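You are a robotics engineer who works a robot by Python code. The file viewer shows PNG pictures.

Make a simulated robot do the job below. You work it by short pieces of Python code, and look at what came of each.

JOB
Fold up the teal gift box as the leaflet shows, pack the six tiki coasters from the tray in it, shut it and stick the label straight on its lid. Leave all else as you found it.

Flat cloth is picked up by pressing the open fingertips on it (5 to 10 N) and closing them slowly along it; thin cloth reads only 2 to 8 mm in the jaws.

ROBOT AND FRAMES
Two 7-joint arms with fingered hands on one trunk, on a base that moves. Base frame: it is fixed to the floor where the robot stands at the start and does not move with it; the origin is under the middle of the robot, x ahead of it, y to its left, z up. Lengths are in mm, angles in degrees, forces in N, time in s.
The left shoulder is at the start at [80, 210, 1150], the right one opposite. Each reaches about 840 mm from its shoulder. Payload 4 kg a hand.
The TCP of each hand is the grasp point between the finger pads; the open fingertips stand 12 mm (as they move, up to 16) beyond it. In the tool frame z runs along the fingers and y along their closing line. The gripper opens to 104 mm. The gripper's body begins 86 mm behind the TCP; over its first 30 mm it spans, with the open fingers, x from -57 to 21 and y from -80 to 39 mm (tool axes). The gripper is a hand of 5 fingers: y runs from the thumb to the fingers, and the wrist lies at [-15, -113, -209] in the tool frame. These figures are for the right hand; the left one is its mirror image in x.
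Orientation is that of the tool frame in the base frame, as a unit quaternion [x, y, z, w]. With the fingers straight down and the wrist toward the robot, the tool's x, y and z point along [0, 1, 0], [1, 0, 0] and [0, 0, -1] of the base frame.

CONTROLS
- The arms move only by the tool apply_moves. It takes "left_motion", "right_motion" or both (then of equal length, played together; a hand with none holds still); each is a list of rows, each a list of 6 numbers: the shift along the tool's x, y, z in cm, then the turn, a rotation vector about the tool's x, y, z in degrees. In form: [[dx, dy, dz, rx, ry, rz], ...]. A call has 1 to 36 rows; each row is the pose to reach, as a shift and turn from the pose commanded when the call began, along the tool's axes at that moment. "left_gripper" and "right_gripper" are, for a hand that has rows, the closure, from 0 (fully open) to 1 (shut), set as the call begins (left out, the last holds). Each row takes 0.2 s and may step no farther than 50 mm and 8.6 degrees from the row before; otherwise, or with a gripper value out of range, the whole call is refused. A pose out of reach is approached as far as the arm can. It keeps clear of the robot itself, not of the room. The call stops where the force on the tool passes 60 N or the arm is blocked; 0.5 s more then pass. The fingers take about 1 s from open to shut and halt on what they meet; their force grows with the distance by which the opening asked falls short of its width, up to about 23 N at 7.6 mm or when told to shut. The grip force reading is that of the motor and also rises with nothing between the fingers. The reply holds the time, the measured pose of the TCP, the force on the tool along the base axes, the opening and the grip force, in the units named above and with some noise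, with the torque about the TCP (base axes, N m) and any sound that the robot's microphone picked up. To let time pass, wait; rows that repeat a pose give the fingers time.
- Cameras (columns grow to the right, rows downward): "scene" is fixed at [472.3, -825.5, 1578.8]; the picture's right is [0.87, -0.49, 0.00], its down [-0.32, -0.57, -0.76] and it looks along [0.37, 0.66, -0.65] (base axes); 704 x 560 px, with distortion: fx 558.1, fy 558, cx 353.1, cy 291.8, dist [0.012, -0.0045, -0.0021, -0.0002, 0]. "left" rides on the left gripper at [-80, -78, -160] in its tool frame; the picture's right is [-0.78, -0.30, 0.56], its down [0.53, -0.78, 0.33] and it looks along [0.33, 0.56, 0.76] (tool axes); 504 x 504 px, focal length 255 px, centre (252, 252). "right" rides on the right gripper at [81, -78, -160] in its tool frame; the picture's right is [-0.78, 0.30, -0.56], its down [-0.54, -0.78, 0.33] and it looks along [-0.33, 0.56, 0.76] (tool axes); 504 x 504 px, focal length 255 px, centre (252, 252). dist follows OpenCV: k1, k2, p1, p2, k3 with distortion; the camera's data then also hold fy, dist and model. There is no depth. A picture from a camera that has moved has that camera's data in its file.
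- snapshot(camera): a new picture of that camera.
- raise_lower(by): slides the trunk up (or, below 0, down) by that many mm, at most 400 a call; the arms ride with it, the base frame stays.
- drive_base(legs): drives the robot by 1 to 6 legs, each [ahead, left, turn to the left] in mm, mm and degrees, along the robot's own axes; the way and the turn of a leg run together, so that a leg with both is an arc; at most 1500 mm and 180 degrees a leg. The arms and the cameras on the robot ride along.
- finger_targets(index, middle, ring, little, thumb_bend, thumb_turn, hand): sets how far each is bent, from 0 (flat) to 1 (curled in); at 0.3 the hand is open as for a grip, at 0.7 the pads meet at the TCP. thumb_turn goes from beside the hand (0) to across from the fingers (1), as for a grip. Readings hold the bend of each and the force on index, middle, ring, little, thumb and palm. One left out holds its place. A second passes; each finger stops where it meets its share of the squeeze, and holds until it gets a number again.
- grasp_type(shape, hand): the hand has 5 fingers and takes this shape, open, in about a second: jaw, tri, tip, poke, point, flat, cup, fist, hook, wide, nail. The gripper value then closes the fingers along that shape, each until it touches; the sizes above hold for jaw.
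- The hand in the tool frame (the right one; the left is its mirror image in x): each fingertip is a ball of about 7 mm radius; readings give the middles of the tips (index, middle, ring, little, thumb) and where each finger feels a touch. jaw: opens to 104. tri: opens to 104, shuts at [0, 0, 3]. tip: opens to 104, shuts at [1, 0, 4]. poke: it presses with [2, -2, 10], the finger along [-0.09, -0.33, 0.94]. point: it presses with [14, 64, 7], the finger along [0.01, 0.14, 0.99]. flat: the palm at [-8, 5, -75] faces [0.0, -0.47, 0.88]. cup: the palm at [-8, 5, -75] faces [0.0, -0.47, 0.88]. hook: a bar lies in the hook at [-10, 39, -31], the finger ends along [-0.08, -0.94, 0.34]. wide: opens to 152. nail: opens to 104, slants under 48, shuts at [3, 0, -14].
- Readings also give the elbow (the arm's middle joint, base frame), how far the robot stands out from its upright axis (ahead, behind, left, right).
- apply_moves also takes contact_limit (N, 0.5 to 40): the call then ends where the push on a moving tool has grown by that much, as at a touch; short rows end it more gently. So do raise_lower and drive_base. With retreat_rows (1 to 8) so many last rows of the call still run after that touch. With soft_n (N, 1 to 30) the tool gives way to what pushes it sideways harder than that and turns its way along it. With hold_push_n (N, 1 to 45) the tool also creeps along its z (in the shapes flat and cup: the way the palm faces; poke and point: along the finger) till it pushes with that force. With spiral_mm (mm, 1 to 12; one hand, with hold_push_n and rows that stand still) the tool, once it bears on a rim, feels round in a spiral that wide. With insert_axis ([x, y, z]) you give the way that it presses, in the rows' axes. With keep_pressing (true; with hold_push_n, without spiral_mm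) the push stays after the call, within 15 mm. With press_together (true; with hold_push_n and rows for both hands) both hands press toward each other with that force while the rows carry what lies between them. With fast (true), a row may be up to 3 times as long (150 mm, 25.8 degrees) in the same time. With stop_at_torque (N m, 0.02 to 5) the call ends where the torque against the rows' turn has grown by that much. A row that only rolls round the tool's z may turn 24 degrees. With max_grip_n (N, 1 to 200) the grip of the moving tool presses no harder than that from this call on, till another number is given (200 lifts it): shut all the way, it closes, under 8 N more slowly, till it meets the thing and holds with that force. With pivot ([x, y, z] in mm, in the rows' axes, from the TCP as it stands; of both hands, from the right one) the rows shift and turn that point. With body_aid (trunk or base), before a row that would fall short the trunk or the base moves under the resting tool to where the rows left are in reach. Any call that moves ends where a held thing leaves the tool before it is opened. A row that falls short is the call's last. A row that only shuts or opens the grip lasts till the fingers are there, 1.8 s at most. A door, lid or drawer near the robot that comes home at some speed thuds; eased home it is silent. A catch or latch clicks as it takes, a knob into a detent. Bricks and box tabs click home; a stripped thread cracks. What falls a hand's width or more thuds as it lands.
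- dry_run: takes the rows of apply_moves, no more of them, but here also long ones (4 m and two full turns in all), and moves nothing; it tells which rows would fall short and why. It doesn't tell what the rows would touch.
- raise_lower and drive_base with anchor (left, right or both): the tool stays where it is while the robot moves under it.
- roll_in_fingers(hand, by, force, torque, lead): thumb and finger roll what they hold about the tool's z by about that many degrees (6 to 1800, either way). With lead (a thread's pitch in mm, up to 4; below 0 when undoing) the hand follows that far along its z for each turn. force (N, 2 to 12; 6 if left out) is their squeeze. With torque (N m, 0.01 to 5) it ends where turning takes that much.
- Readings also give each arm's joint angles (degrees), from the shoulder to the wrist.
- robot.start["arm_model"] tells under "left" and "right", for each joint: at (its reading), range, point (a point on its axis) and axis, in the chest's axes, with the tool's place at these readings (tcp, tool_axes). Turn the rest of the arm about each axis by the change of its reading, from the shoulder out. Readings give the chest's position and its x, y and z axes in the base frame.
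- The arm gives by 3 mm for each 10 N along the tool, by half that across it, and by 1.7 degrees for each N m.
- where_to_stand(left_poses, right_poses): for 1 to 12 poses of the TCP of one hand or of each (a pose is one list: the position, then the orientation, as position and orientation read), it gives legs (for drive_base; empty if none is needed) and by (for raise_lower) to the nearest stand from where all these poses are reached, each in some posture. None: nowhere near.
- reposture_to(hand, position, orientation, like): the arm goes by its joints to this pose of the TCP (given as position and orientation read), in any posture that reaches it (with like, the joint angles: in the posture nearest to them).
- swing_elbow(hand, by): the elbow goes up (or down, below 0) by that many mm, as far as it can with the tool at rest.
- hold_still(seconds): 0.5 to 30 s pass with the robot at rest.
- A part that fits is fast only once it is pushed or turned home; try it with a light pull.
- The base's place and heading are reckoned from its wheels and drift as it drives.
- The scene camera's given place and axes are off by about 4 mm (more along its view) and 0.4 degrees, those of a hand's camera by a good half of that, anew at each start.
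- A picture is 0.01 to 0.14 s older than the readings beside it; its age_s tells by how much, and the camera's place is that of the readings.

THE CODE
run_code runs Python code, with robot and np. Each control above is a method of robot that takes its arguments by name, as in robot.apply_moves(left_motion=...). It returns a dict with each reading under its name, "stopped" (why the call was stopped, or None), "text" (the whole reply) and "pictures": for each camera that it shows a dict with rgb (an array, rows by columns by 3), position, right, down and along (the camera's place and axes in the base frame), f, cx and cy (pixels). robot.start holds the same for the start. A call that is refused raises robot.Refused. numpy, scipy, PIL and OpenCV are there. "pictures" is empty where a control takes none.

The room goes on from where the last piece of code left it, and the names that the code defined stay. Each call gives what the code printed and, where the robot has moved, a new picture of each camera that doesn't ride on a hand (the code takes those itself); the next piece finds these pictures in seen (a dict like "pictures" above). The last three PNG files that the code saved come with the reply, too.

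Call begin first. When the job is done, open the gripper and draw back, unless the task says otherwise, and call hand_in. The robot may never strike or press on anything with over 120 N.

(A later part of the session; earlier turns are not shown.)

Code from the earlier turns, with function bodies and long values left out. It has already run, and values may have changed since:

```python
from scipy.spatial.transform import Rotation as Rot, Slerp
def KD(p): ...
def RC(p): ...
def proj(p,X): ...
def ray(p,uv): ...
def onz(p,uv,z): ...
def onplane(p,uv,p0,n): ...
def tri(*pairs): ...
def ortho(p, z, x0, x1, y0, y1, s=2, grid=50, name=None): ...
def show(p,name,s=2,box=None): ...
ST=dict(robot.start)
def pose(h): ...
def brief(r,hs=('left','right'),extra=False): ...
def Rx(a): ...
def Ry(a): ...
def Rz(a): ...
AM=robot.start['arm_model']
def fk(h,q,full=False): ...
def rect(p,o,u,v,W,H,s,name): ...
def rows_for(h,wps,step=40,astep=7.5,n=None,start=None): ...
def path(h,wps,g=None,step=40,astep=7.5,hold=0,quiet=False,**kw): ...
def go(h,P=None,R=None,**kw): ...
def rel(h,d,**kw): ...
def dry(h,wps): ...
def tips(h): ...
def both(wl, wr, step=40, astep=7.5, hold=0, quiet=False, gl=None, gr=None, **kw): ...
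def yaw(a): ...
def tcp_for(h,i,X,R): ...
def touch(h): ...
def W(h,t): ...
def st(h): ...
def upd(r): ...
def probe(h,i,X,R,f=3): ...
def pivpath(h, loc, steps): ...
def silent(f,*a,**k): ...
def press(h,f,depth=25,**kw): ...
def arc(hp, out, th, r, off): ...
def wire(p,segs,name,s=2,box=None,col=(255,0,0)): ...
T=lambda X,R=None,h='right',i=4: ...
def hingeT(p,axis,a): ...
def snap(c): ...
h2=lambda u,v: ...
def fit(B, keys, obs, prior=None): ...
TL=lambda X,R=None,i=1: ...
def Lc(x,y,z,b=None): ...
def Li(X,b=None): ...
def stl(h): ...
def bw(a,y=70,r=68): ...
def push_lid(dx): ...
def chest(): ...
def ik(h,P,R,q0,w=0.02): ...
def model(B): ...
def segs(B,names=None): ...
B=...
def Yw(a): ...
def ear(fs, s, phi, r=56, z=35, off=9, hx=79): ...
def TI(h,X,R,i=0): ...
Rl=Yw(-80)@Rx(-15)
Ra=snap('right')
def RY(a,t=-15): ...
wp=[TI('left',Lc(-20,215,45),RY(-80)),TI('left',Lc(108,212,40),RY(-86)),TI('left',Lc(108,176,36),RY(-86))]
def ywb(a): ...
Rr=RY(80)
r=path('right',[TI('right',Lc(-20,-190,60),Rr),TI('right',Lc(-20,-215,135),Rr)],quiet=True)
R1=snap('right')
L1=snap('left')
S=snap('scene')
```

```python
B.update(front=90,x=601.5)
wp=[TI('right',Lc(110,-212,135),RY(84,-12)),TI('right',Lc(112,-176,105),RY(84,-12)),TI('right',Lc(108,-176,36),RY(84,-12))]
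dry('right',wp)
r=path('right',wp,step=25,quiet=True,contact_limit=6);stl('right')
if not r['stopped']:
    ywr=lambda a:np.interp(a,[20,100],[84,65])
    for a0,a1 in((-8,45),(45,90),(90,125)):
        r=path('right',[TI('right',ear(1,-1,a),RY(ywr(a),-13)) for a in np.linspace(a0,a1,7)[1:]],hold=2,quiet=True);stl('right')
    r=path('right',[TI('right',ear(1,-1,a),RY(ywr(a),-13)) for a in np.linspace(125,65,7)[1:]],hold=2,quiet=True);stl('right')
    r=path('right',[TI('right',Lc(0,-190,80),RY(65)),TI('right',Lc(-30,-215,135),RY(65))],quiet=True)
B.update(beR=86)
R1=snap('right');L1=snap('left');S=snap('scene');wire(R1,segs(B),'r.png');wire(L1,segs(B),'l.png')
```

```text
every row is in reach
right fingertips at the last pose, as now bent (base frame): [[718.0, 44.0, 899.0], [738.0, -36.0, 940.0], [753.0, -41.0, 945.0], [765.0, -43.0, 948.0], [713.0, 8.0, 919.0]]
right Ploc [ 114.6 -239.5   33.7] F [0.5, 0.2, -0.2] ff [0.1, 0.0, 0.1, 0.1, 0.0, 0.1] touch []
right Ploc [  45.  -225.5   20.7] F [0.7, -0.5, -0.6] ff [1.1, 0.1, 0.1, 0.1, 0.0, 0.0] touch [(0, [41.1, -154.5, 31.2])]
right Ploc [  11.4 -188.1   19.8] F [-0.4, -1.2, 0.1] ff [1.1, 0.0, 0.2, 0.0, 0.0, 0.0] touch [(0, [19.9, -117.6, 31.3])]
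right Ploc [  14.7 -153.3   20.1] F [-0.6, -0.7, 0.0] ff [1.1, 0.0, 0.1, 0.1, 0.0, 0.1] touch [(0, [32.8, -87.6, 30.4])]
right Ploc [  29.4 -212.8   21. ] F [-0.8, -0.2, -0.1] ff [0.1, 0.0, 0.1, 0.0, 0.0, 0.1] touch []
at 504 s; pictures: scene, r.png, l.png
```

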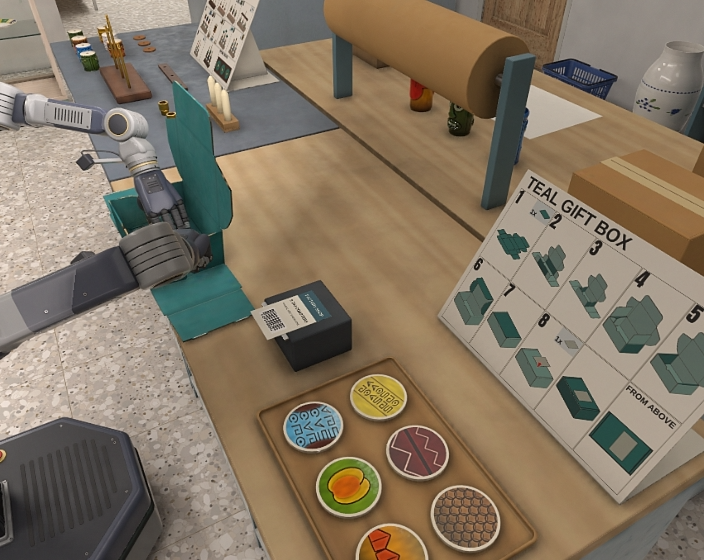

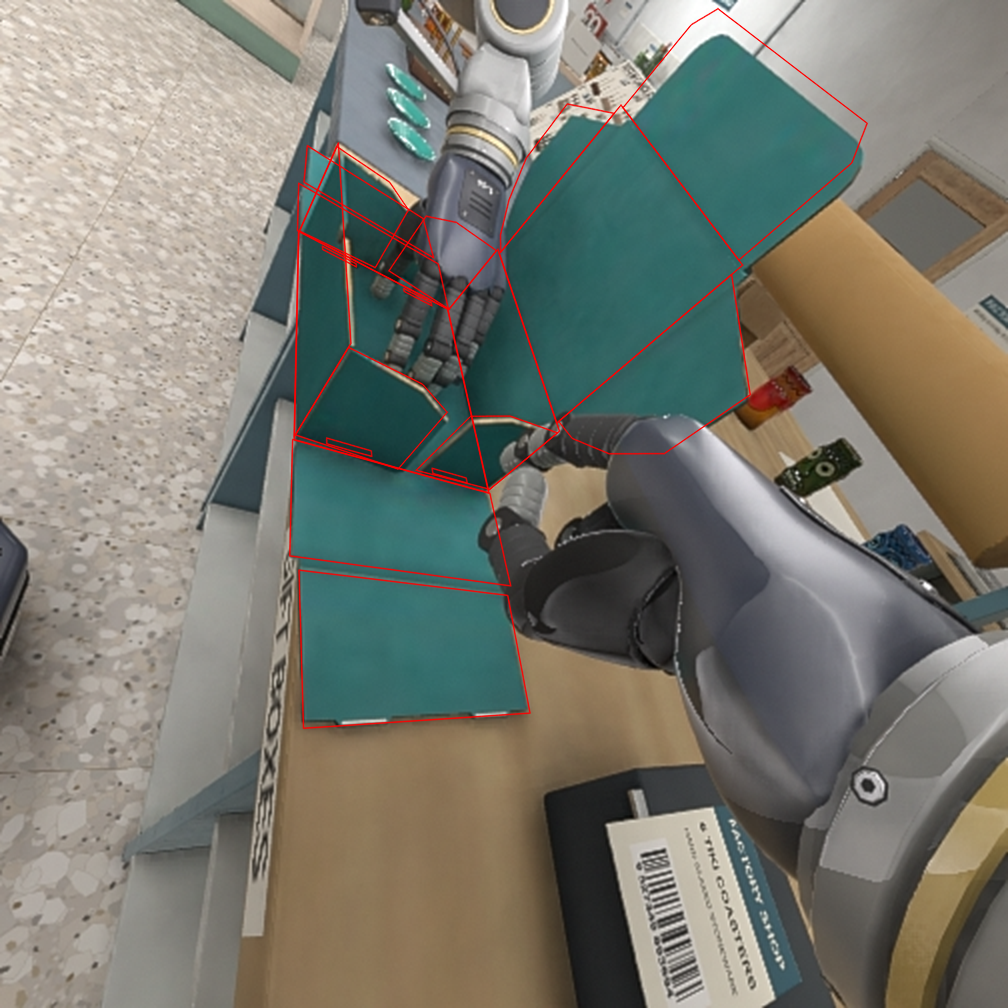

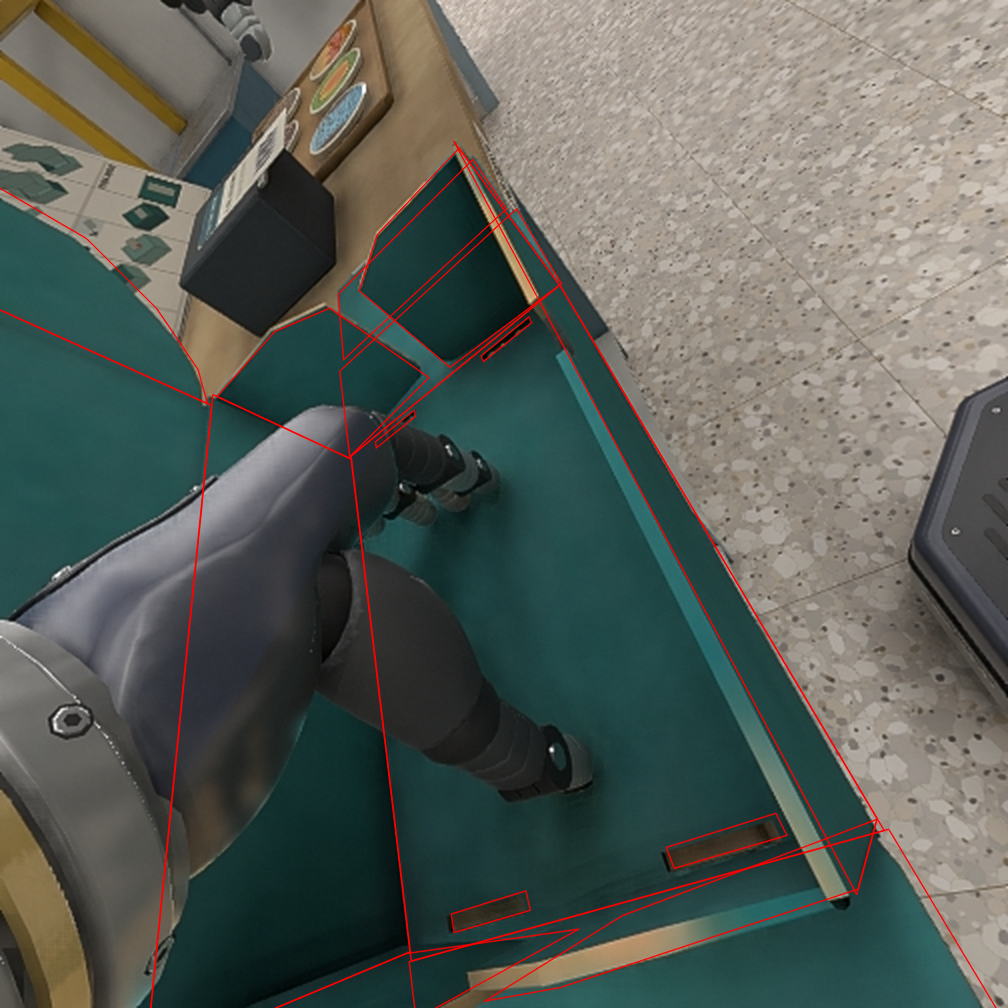

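```python
B.update(back=86)
r=rel('left',[0,0,130],step=25,quiet=True)
r=go('left',Lc(-130,240,150),Yw(-30)@Rx(-15),quiet=True)
upd(robot.grasp_type(shape='flat',hand='left'))
r=go('right',Lc(-20,-200,160),Yw(80),quiet=True)
upd(robot.grasp_type(shape='jaw',hand='right'))
r=go('right',Lc(-8,-50,130),Yw(88)@Rx(-1.0),g=0.35,quiet=True)
r=go('right',Lc(-8,-50,22),step=20,quiet=True,contact_limit=8);press('right',18);stl('right')
Rl=Yw(-15)@Rx(-36)
wp=[TI('left',Lc(-125,190,60),Rl),TI('left',Lc(-110,190,-18),Rl),TI('left',Lc(-72,190,-18),Rl)]
dry('left',wp)
```

```text
right P [594.6, 165.2, 873.0] F [-1.5, 0.4, 18.0] ff [0.3, 5.8, 0.0, 0.1, 12.8, 0.0] touch [(1, [-7.7, 39.9, 11.2], [601.6, 205.3, 862.2]), (4, [4.0, -47.6, 10.9], [591.6, 117.6, 861.7])]
right Ploc [ -9.7 -49.6  10. ] F [-1.5, 0.4, 18.0] ff [0.3, 5.8, 0.0, 0.1, 12.8, 0.0] touch [(1, [-0.5, -10.0, -0.8]), (4, [-15.3, -97.0, -1.3])]
left hand would fall short: row 1, 2, 3 (row 1: joint 1, 3 at its end (1 is at the shoulder); short by 120.0 mm and 18.0 degrees; another posture of the arm reaches the last pose; with body_aid the robot looks for a place from which the rows are in reach)
left fingertips at the last pose, as now bent (base frame): [[520.0, 399.0, 845.0], [536.0, 418.0, 851.0], [530.0, 442.0, 850.0], [510.0, 468.0, 846.0], [469.0, 379.0, 844.0]]
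at 523 s; pictures: scene
```

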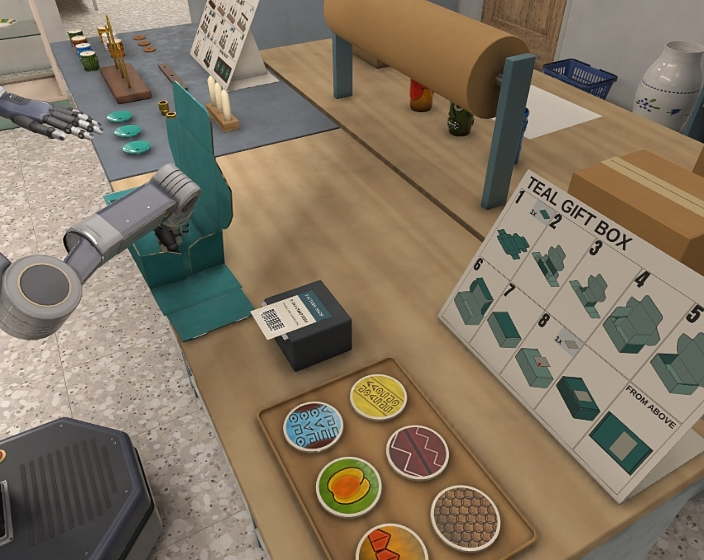

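```python
r=rel('right',[0,0,18],step=10,quiet=True)
r=upd(robot.drive_base(legs=[[-110,-20,0]],anchor='right'));brief(r,extra=True);print(r['robot x, y, heading'])
r=go('right',Lc(-8,-50,22),Yw(88)@Rx(-0.4),step=20,quiet=True);press('right',18);stl('right')
wp=[TI('left',Lc(-125,190,60),Rl),TI('left',Lc(-110,190,-18),Rl),TI('left',Lc(-72,190,-18),Rl)]
dry('left',wp)
R1=snap('right');wire(R1,segs(B),'r.png')
```

```text
t=527.0 stop=None
 left p=[349.0, 431.7, 1009.8] F=[-0.3, 0.2, 0.3] w=0.0 ff=[0.0, 0.0, 0.1, 0.0, 0.0, 0.1]
    j=[107.2, 91.6, -126.6, 134.9, 39.1, -13.1, 28.0] el=[-12.0, 679.6, 1308.7] tips=[[-11.2, 94.1, -21.3], [10.9, 106.3, -19.2], [32.7, 97.1, -24.1], [54.6, 75.2, -35.6], [-40.7, 55.9, -46.9]]
 right p=[599.7, 165.9, 883.6] F=[0.2, -0.5, 0.4] w=69.1 ff=[0.0, 0.0, 0.0, 0.0, 0.1, 0.0]
    j=[10.3, 60.9, -65.9, 36.5, 91.6, -68.2, -78.6] el=[349.9, -83.7, 1133.3] tips=[[5.4, 41.1, 4.1], [-11.2, 41.5, 4.9], [-27.2, 42.8, -0.3], [-43.3, 43.5, -12.5], [-0.5, -40.8, 3.1]]
[20.3, 188.8, 0.4]
right P [595.8, 165.4, 875.7] F [-3.1, -1.1, 18.0] ff [0.8, 5.9, 0.0, 0.0, 11.2, 0.1] touch [(0, [10.6, 43.9, 11.7], [584.3, 209.2, 864.3]), (1, [-8.6, 40.5, 12.0], [603.6, 206.2, 864.0]), (4, [5.0, -48.4, 10.3], [591.8, 117.0, 865.0])]
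right Ploc [ -8.5 -49.5  12.7] F [-3.1, -1.1, 18.0] ff [0.8, 5.9, 0.0, 0.0, 11.2, 0.1] touch [(0, [-17.5, -5.1, 1.3]), (1, [1.6, -9.2, 1.0]), (4, [-15.2, -97.6, 2.0])]
left hand would fall short: row 1, 2 (row 1: joint 1, 3 at its end (1 is at the shoulder); short by 64.0 mm and 9.0 degrees; another posture of the arm reaches the last pose; with body_aid the robot looks for a place from which the rows are in reach)
left fingertips at the last pose, as now bent (base frame): [[521.0, 399.0, 845.0], [537.0, 418.0, 851.0], [532.0, 442.0, 850.0], [512.0, 468.0, 847.0], [471.0, 379.0, 844.0]]
at 531 s; pictures: scene, r.png
```

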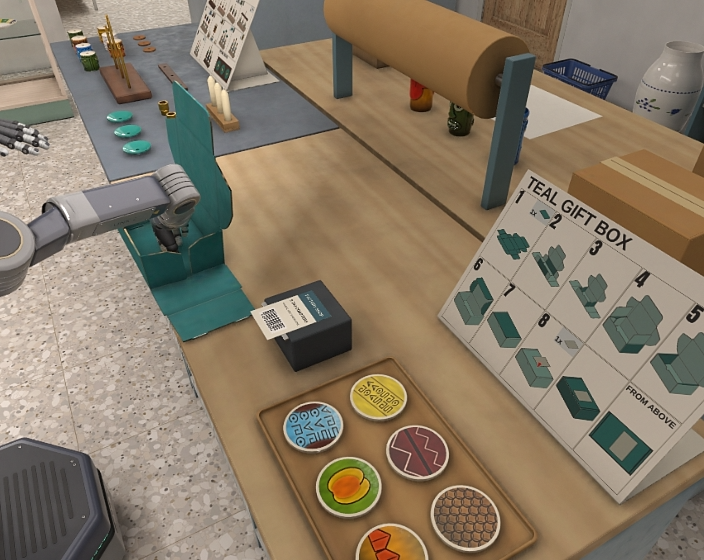

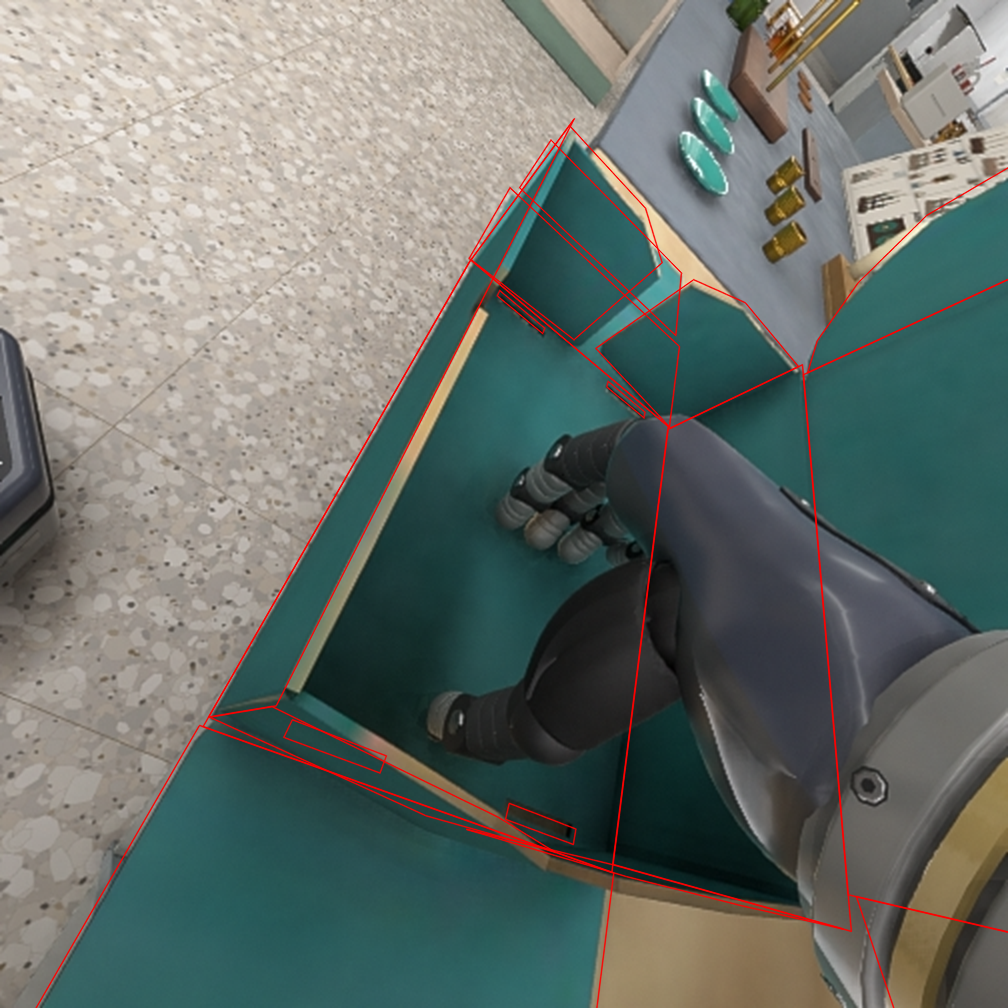

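```python
def sols(h,P,R,n=25,seed=0):
    rs=np.random.RandomState(seed);rg=np.array(AM[h]['range']);out=[]
    for k in range(n):
        q0=rs.uniform(rg[:,0]*.7,rg[:,1]*.7);q,e,el=ik(h,P,R,q0,0.01)
        if e<1: out.append((round(float(np.min(np.minimum(q-rg[:,0],rg[:,1]-q)))),q,el))
    return sorted(out,key=lambda t:-t[0])
for m,q,el in sols('left',*wp[0])[:12]: print(m,q,el)
print()
for m,q,el in sols('left',Lc(-10,200,90),Yw(-90)@Rx(-55))[:8]: print(m,q,el)
```

```text
38 [ 22.6 -28.    6.9  98.9  89.1 -39.7 -99.1] [ -53.  336. 1032.]
38 [  54.3  -28.2   -8.5   98.9   77.9  -54.4 -101.4] [  -2.  272. 1032.]
38 [  40.   -27.6   -1.6   98.9   82.7  -47.8 -100. ] [ -28.  299. 1031.]
38 [ 30.7 -27.7   2.9  98.9  86.  -43.6 -99.4] [ -42.  318. 1031.]
38 [ 35.1 -27.6   0.8  98.9  84.4 -45.5 -99.6] [ -35.  309. 1031.]
33 [-13.8 -33.   22.2  98.9 -69.   21.1  74.5] [ -83.  434. 1046.]
32 [-17.4 -33.8  23.4  98.9 -64.9  19.2  72. ] [ -84.  446. 1048.]
27 [-35.  -38.8  27.7  98.9 -23.9  10.8  39.9] [ -79.  507. 1064.]
26 [-39.8 -40.4  28.4  98.9  -2.3  10.   21.1] [ -74.  525. 1070.]
26 [-38.9 -40.1  28.3  98.9  -6.8  10.1  25. ] [ -75.  521. 1069.]
24 [-43.8 -41.9  28.9  98.9  16.6  10.4   4.4] [ -69.  539. 1076.]
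23 [-47.7 -43.4  29.2  98.9  33.5  11.7 -10.2] [ -63.  554. 1081.]
at 531 s; pictures: none, as the robot has not moved
```

```python
sv=ST['chest position'];ST['chest position']=[sv[0]+85,sv[1]+20,sv[2]-30]
Rl=Yw(-50)@Rx(-34)
for nm,w in (('A',TI('left',Lc(-62,190,-18),Rl,2)),('A2',TI('left',Lc(-45,130,68),Rl,1)),('B',(Lc(-10,200,90),Yw(-90)@Rx(-55))),('C',(Lc(-10,116,45),Yw(-90)))):
    print(nm)
    for m,q,el in [s for s in sols('left',*w,n=30) if s[1][4]>0][:5]: print(m,q,el)
ST['chest position']=sv
```

```text
A
44 [ -35.3  -22.    54.4   78.2   97.9  -66.7 -108.2] [ 68. 477. 983.]
37 [ -11.2  -13.2   45.3   78.2   83.9  -77.9 -108. ] [ 94. 421. 969.]
31 [  15.8   -9.3   26.7   78.2   76.1  -84.3 -109.1] [117. 393. 964.]
30 [  17.5   -9.2   25.4   78.2   75.8  -84.6 -109.2] [118. 392. 964.]
28 [  31.3   -8.4   14.5   78.2   73.1  -86.7 -109.8] [127. 382. 963.]
A2
45 [-19.2 -16.9  42.5  96.9  83.  -69.6 -88.8] [ 77. 440. 975.]
44 [-15.1 -15.9  39.9  96.9  81.8 -71.1 -89. ] [ 81. 432. 973.]
40 [-42.4 -26.4  52.9  96.9  94.2 -56.9 -88.4] [ 60. 505. 994.]
37 [  9.9 -12.2  21.8  96.9  75.9 -78.  -90.4] [ 99. 398. 968.]
36 [ 12.7 -12.   19.7  96.9  75.4 -78.6 -90.6] [101. 395. 968.]
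B
6 [  41.3   39.4  -28.4   43.2  106.4 -109.1 -100.2] [ 303.  544. 1015.]
3 [  44.    76.2 -144.4   43.2   32.9   95.9   44.5] [ 380.  634. 1202.]
0 [  32.1   37.6   -6.    43.2   91.6 -115.   -99.2] [ 318.  511. 1008.]
0 [  32.1   37.6   -6.    43.2   91.6 -115.   -99.2] [ 318.  511. 1008.]
0 [  32.1   37.6   -6.    43.2   91.6 -115.   -99.2] [ 318.  511. 1008.]
C
29 [ 38.   44.9 -59.   78.2  71.7 -85.9 -63.4] [ 327.  560. 1038.]
21 [ 29.   37.8 -40.9  78.2  60.3 -94.4 -67.2] [ 321.  515. 1012.]
15 [ 19.4  34.1 -24.8  78.2  51.6 -99.9 -71. ] [ 319.  479. 1000.]
15 [  18.4   33.9  -23.2   78.2   50.7 -100.4  -71.4] [319. 476. 999.]
12 [  12.3   32.8  -13.8   78.2   45.9 -103.   -73.7] [319. 456. 995.]
at 531 s; pictures: none, as the robot has not moved
```

```python
def repost(h,P,R,like):
    q,e,el=ik(h,P,R,like);print('ik',q,e,el)
    r=upd(robot.reposture_to(hand=h,position=[float(x) for x in P],orientation=[float(x) for x in Rot.from_matrix(R).as_quat()],like=[float(x) for x in q]));brief(r,(h,),True);return r
P,R=TI('left',[400,440,970],Rl,2)
repost('left',P,R,[20,0,15,95,76,-84,-95])
r=rel('right',[0,0,18],step=10,quiet=True)
r=upd(robot.drive_base(legs=[[80,20,0]],anchor='right'));print(r['robot x, y, heading'])
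r=upd(robot.raise_lower(by=-30,anchor='both'));print(r['chest position'])
r=go('right',Lc(-8,-50,22),Yw(88)@Rx(-0.4),step=20,quiet=True);press('right',18);stl('right')
wp=[TI('left',Lc(-110,195,40),Rl,2),TI('left',Lc(-100,195,-18),Rl,2),TI('left',Lc(-62,195,-18),Rl,2)]
dry('left',wp)
r=path('left',wp[:2],step=25,quiet=True);brief(r,('left',),True);print(Li(tips('left')))
L1=snap('left');wire(L1,segs(B),'l.png')
```

```text
ik [  31.1   -6.2   31.    94.2   72.7 -107.6  -97.4] 0.0 [ 56. 365. 991.]
t=536.5 stop=None
 left p=[330.1, 465.4, 895.6] F=[0.3, -0.4, 0.1] w=0.0 ff=[0.0, 0.0, 0.1, 0.1, 0.0, 0.0]
    j=[35.3, -6.0, 27.5, 94.4, 72.4, -108.7, -97.7] el=[61.4, 365.2, 990.7] tips=[[-11.0, 92.9, -20.9], [10.9, 106.3, -19.2], [32.7, 97.1, -24.1], [54.6, 75.2, -35.6], [-40.7, 55.9, -46.9]]
  # right_still pressing with: 18
  # right_touch: [-, [-8.2, 41.1, 12.2], -, -, [3.9, -46.7, 10.4]]
[91.9, 209.0, -0.1]
[97.8, 210.5, 1259.2]
right P [598.6, 166.1, 874.6] F [-0.5, 0.3, 18.4] ff [0.1, 4.6, 0.1, 0.1, 13.9, 0.0] touch [(1, [-7.6, 39.9, 12.4], [605.6, 206.2, 862.5]), (4, [3.7, -47.1, 11.0], [595.8, 119.0, 863.3])]
right Ploc [ -5.6 -49.   11.6] F [-0.5, 0.3, 18.4] ff [0.1, 4.6, 0.1, 0.1, 13.9, 0.0] touch [(1, [3.6, -9.3, -0.5]), (4, [-11.1, -95.8, 0.3])]
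every row is in reach
left fingertips at the last pose, as now bent (base frame): [[497.0, 377.0, 840.0], [521.0, 384.0, 846.0], [530.0, 406.0, 845.0], [528.0, 440.0, 842.0], [444.0, 390.0, 841.0]]
t=546.0 stop=None
 left p=[421.0, 429.6, 771.9] F=[-0.3, 0.0, 0.9] w=0.0 ff=[0.1, 0.1, 0.0, 0.0, 0.1, 0.0]
    j=[31.0, -12.6, 18.7, 80.9, 73.8, -90.0, -112.7] el=[106.2, 374.0, 971.4] tips=[[-10.2, 93.5, -19.7], [10.9, 106.3, -19.2], [32.7, 97.1, -24.1], [54.6, 75.2, -35.6], [-40.7, 55.9, -46.9]]
  # right_still pressing with: 18
  # right_touch: [-, [-8.1, 40.5, 12.0], -, -, [3.5, -46.1, 10.0]]
  # left joints allow a turn about the tool's z of: [70.0, -30.0]
[[-133.6  166.4  -22.5]
 [-110.5  171.6  -15.6]
 [-100.4  193.6  -16.5]
 [ -99.6  226.5  -19.1]
 [-186.8  182.2  -21.2]]
at 546 s; pictures: scene, l.png
```

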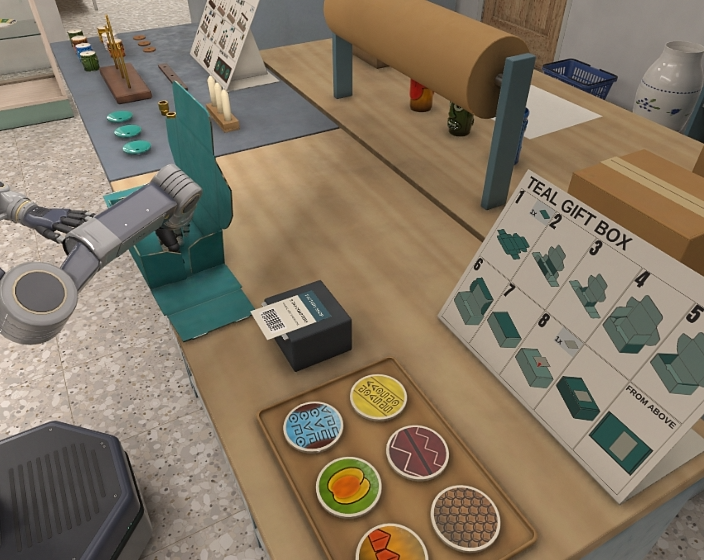

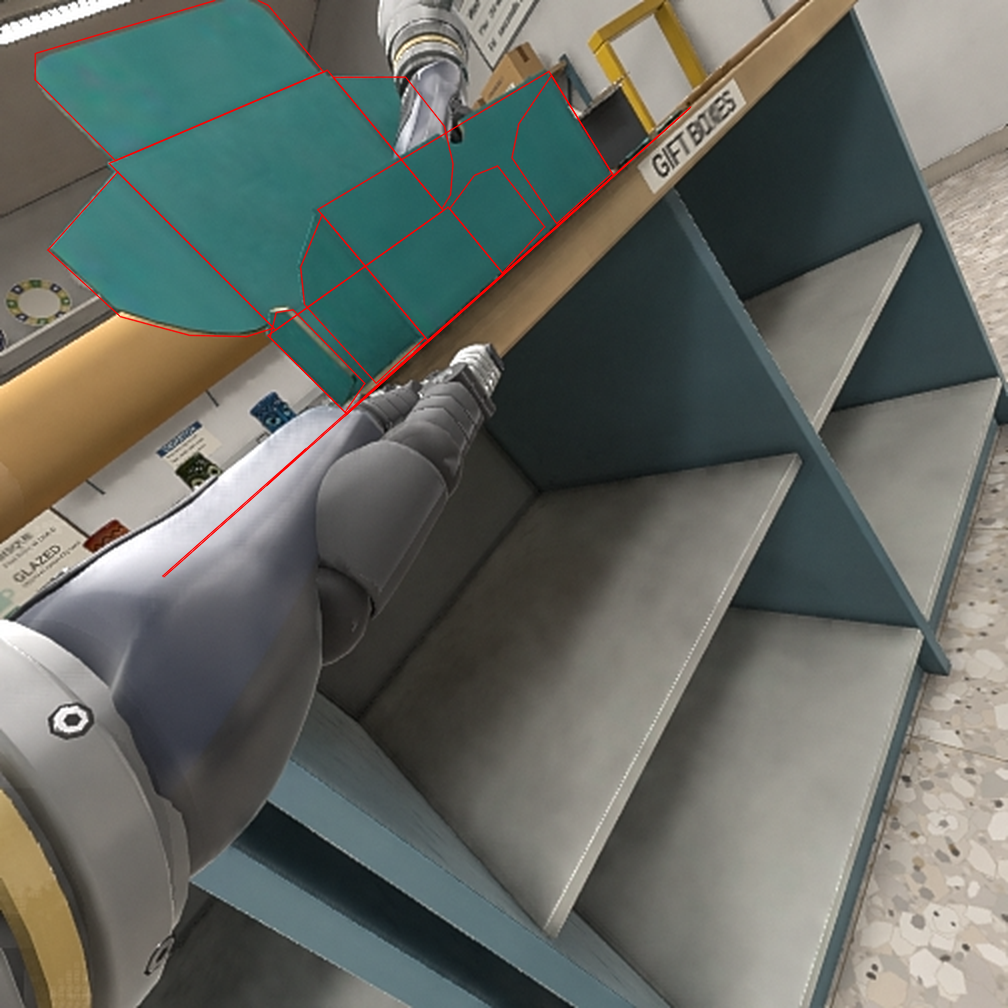

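```python
def sw(s,a,x,r=66,off=10): return Lc(*arc([x,s*119.5,-1],[0,s,0],a,r,off))
r=path('left',[TI('left',Lc(-110,186,-22),Rl,1),TI('left',Lc(-73,186,-22),Rl,1)],step=10,quiet=True,contact_limit=4);stl('left')
r=path('left',[TI('left',sw(1,a,-73),Rl,1) for a in (0,6,12,18)],step=10,hold=1,quiet=True);stl('left');stl('right')
r=path('left',[TI('left',sw(1,a,x),Rl,1) for a,x in ((24,-68),(30,-62),(36,-57),(42,-55))],step=10,hold=1,quiet=True);stl('left');stl('right')
R1=snap('right');L1=snap('left');wire(R1,segs(dict(B,sideL=42)),'r.png');wire(L1,segs(dict(B,sideL=42)),'l.png')
```

```text
left Ploc [-132.5  239.1  -99. ] F [0.6, 0.1, 0.0] ff [0.1, 0.0, 0.0, 0.0, 0.1, 0.0] touch []
left Ploc [-128.9  238.3  -64.8] F [-2.0, -0.1, -2.5] ff [0.0, 2.1, 0.0, 0.0, 0.1, 0.0] touch [(1, [-74.1, 183.4, 15.3])]
right Ploc [ -6.7 -49.1  11.5] F [-1.2, -1.3, 19.0] ff [0.0, 6.0, 0.0, 0.0, 13.0, 0.0] touch [(1, [3.7, -9.0, -0.6]), (4, [-12.2, -96.2, 0.5])]
left Ploc [-111.8  227.2  -38. ] F [-0.9, 1.7, -2.3] ff [0.0, 2.2, 0.1, 0.1, 0.0, 0.0] touch [(1, [-52.0, 166.9, 42.2])]
right Ploc [ -6.3 -49.   11.1] F [-1.4, -2.7, 17.7] ff [0.0, 8.8, 0.0, 0.1, 8.9, 0.0] touch [(1, [3.0, -8.4, -0.1]), (4, [-12.3, -95.4, 0.0])]
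at 552 s; pictures: scene, r.png, l.png
```

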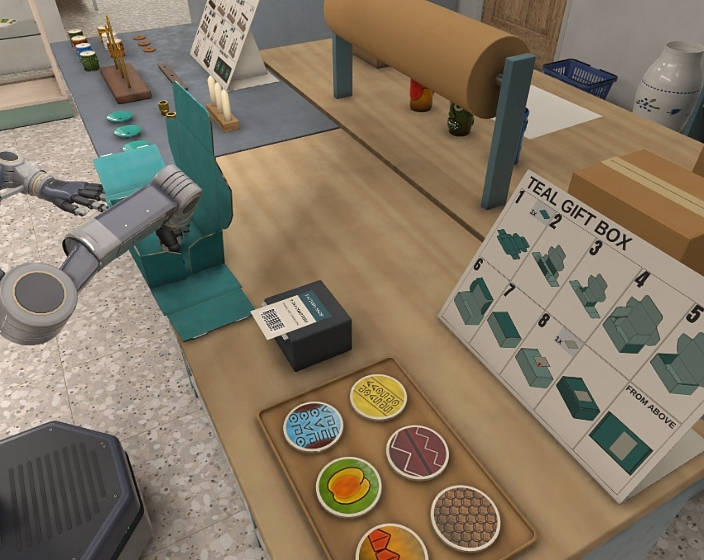

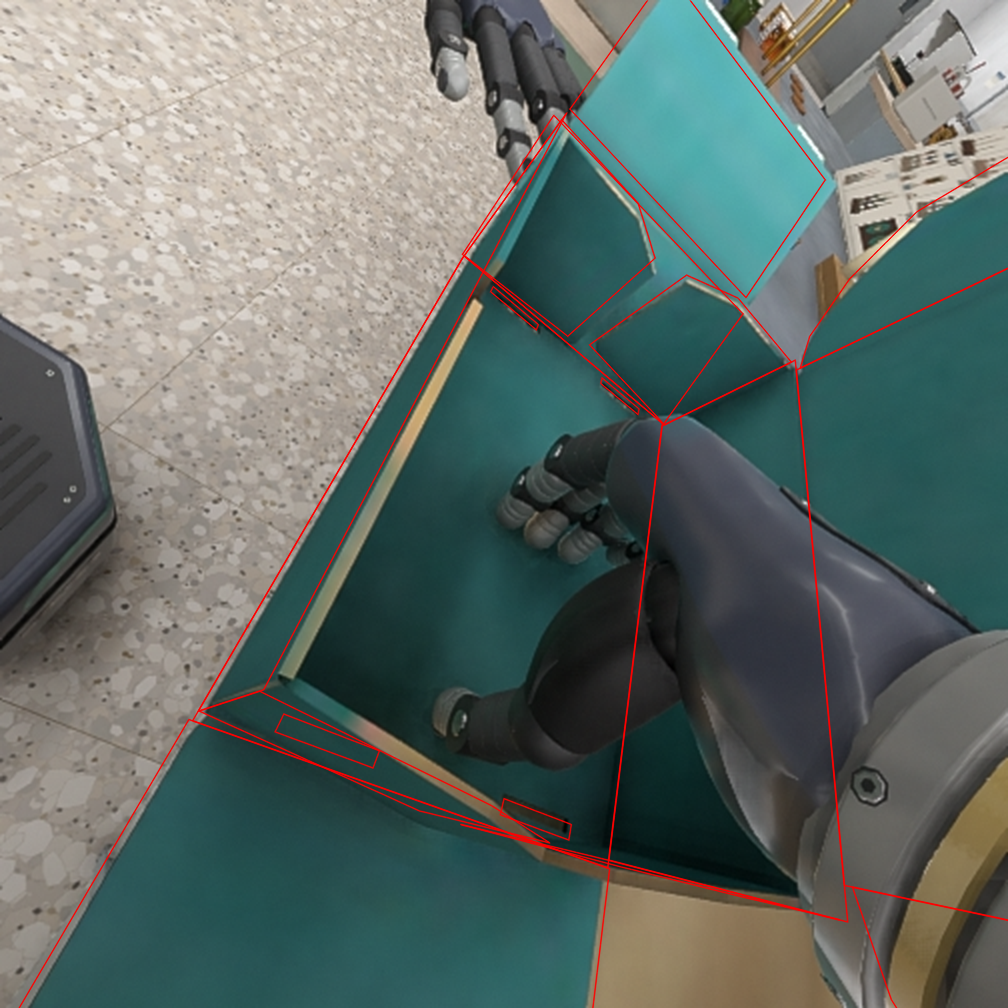

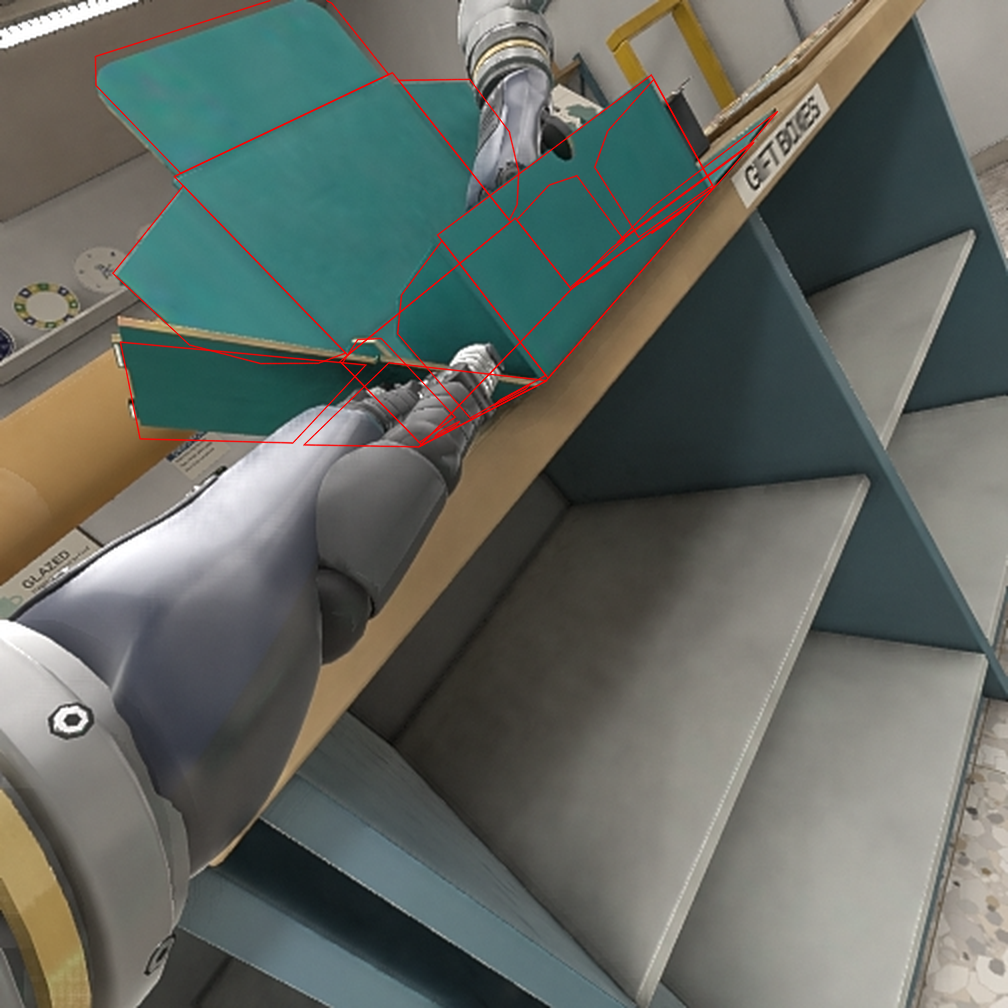

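```python
wp=[TI('left',sw(1,a,x),Yw(y)@Rx(t),1) for a,x,y,t in ((50,-52,-54,-33),(58,-48,-58,-32),(66,-44,-63,-30),(74,-42,-68,-28),(81,-40,-72,-27),(88,-40,-75,-26))]
r=path('left',wp,step=8,hold=2,quiet=True);stl('left');stl('right')
R1=snap('right');L1=snap('left');wire(R1,segs(dict(B,sideL=88)),'r0.png')
r=path('left',[TI('left',sw(1,a,-40),Yw(-75)@Rx(-26),1) for a in (80,70,60,50,42)],step=8,hold=2,quiet=True);stl('left')
R1=snap('right');L1=snap('left');wire(R1,segs(dict(B,sideL=55)),'r.png');wire(L1,segs(dict(B,sideL=55)),'l.png')
```

```text
left Ploc [-73.6 214.5  -0.4] F [-0.4, 1.8, -0.3] ff [0.0, 1.4, 0.0, 0.0, 0.0, 0.0] touch [(1, [-41.6, 124.9, 67.2])]
right Ploc [ -6.7 -49.8  10.6] F [-1.4, -1.4, 17.5] ff [0.1, 7.2, 0.0, 0.1, 11.3, 0.0] touch [(1, [2.9, -10.0, -1.8]), (4, [-12.0, -96.1, -0.7])]
left Ploc [-72.9 255.9 -30.3] F [-0.7, -0.4, 0.9] ff [0.1, 0.0, 0.1, 0.0, 0.0, 0.1] touch []
at 558 s; pictures: scene, r0.png, r.png, l.png
```

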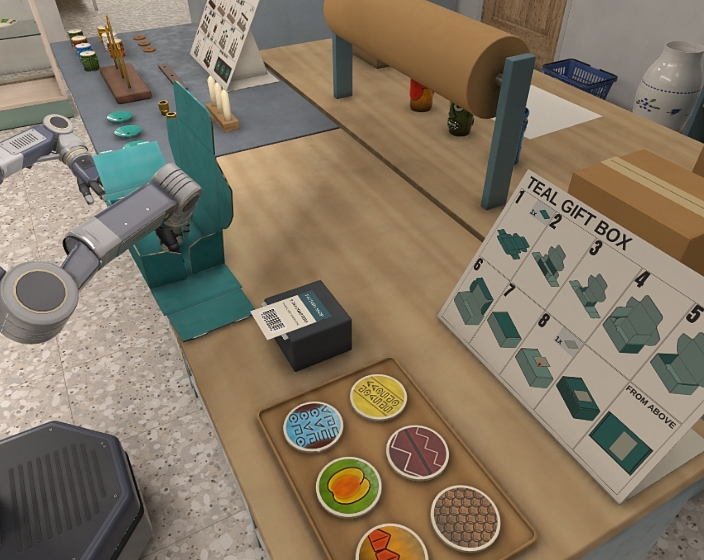

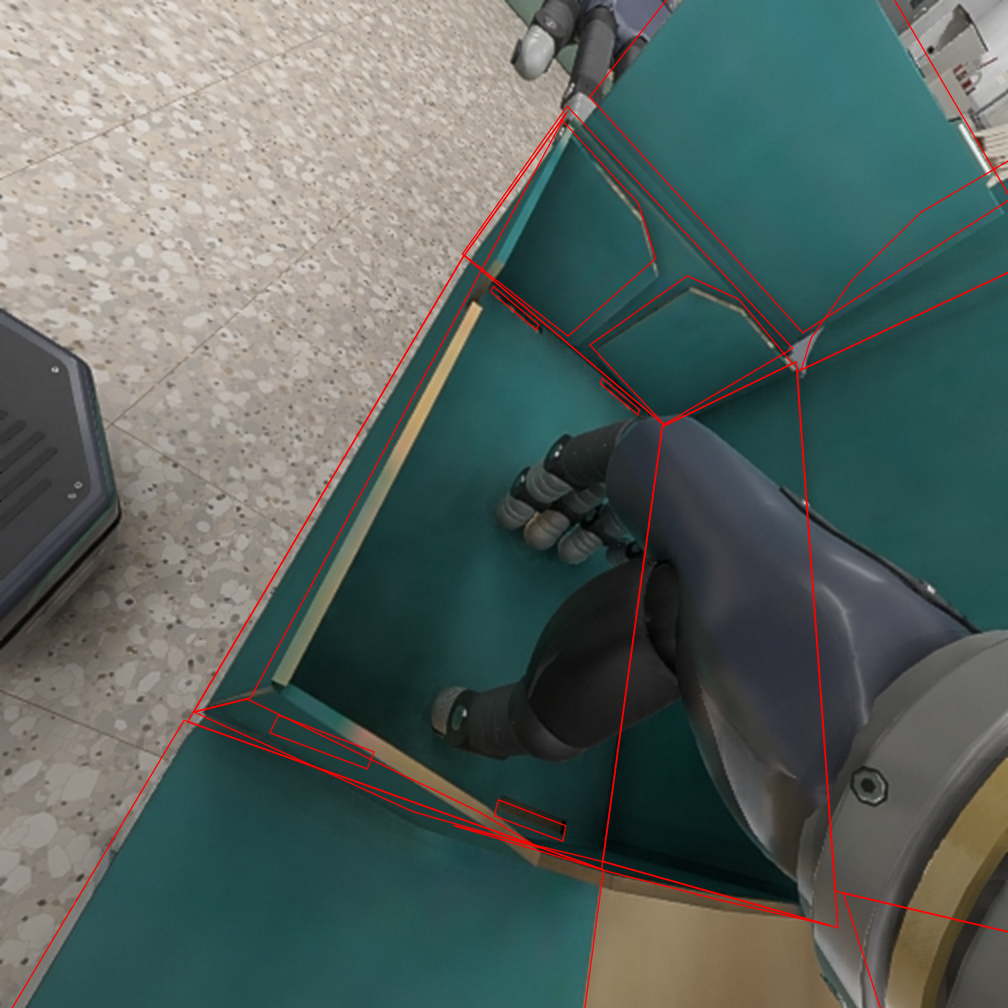

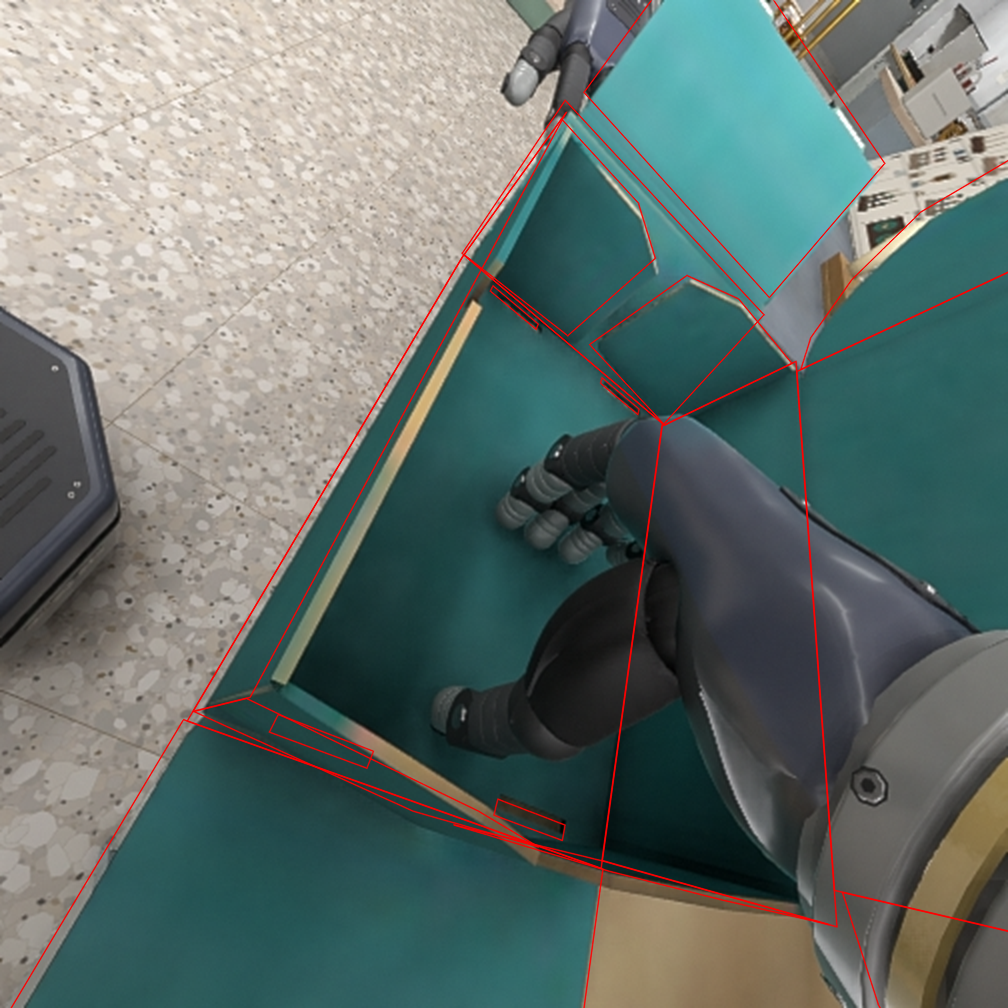

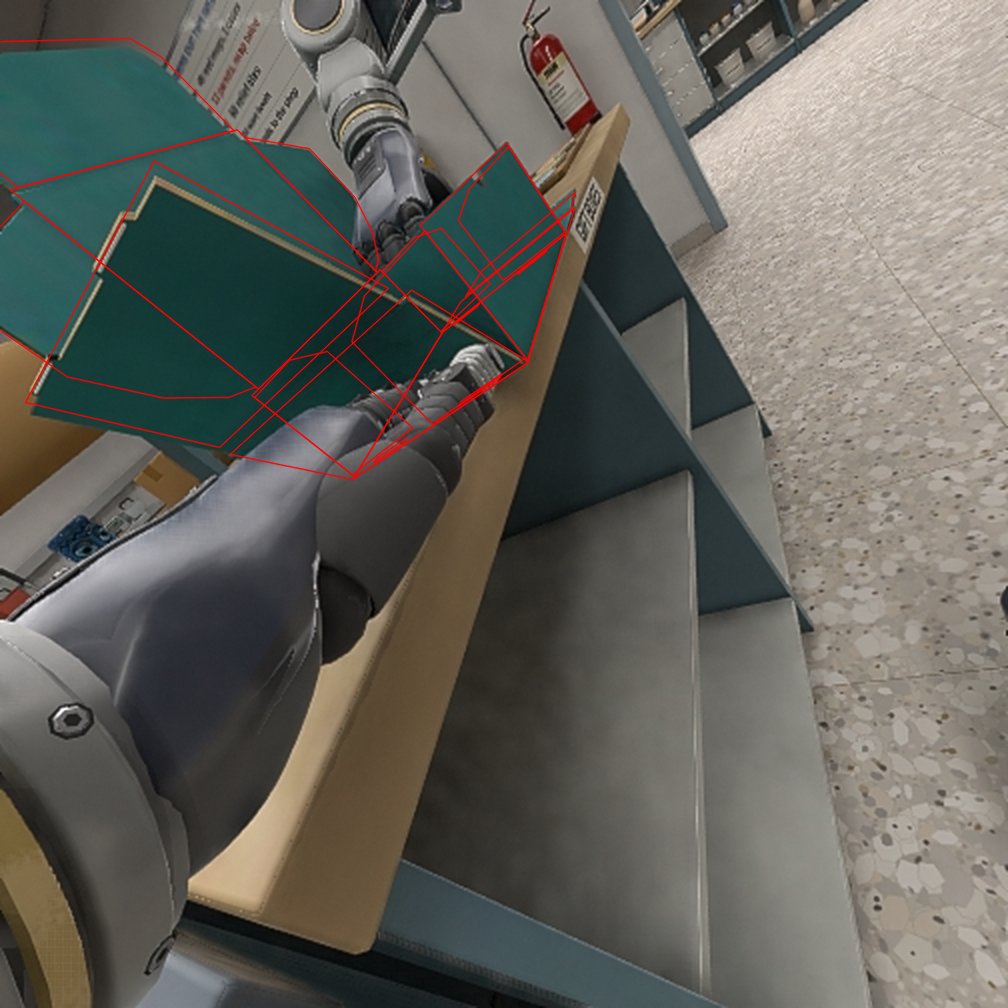

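```python
B['sideL']=52
r=path('left',[TI('left',Lc(-45,250,60),Yw(-78)@Rx(-30),1),TI('left',Lc(-30,290,100),Yw(-84)@Rx(-35),1)],step=25,quiet=True)
upd(robot.grasp_type(shape='jaw',hand='left'))
r=rel('left',[0,0,0.01],g=0.35,hold=2,quiet=True);print(r['left_fingertips'])
def RJ(t,s=1,y=86): return Yw(-s*y)@Rx(t)
def finger_arc(s,a,r=138,off=10,x=0): return Lc(*arc([x,s*119.5,0],[0,s,0],a,r,off))
wp=[TI('left',finger_arc(1,a),RJ(-48),1) for a in (42,50,58,66,74,82,90)]
dry('left',wp)
r=path('left',wp,step=15,hold=2,quiet=True);stl('left');print(Li(tips('left')));brief(r,('left',),True)
R1=snap('right');L1=snap('left');wire(R1,segs(dict(B,sideL=88)),'r.png');wire(L1,segs(dict(B,sideL=88)),'l.png')
```

```text
[[-6.2, 41.1, 4.2], [11.6, 40.9, 4.0], [27.3, 42.2, -0.4], [43.5, 43.2, -13.4], [0.0, -41.2, 2.6]]
every row is in reach
left fingertips at the last pose, as now bent (base frame): [[577.0, 341.0, 1001.0], [594.0, 344.0, 1001.0], [609.0, 348.0, 1004.0], [624.0, 359.0, 1014.0], [576.0, 397.0, 941.0]]
left Ploc [-13.1 158.7 110.6] F [0.0, 0.4, -0.7] ff [0.7, 0.0, 0.0, 0.0, 0.0, 0.0] touch [(0, [-19.4, 119.7, 135.8])]
[[-15.6 127.3 138.9]
 [  0.8 129.4 138.4]
 [ 16.3 132.9 142.2]
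 [ 31.8 143.1 151.6]
 [-15.  184.1  78.2]]
t=568.1 stop=None
 left p=[579.6, 373.0, 973.6] F=[0.0, 0.4, -0.7] w=68.1 ff=[0.7, 0.0, 0.0, 0.0, 0.0, 0.0]
    j=[35.9, 30.7, -18.5, 63.8, 95.1, -102.3, -87.7] el=[283.1, 508.1, 990.6] tips=[[-5.0, 41.8, 4.3], [11.6, 40.9, 4.0], [27.3, 42.2, -0.4], [43.5, 43.2, -13.4], [0.0, -41.2, 2.6]]
  # left_mean force: [-0.01, 0.43, -0.79]
  # left_touch: [[-9.2, 44.4, 11.8], -, -, -, -]
  # right_mean force: [-0.32, 1.08, 17.93]
  # right_still pressing with: 18
  # right_touch: [-, [-7.9, 40.9, 11.3], -, -, [2.7, -47.1, 11.5]]
  # left joints allow a turn about the tool's z of: [90.0, -240.0]
at 568 s; pictures: scene, r.png, l.png
```

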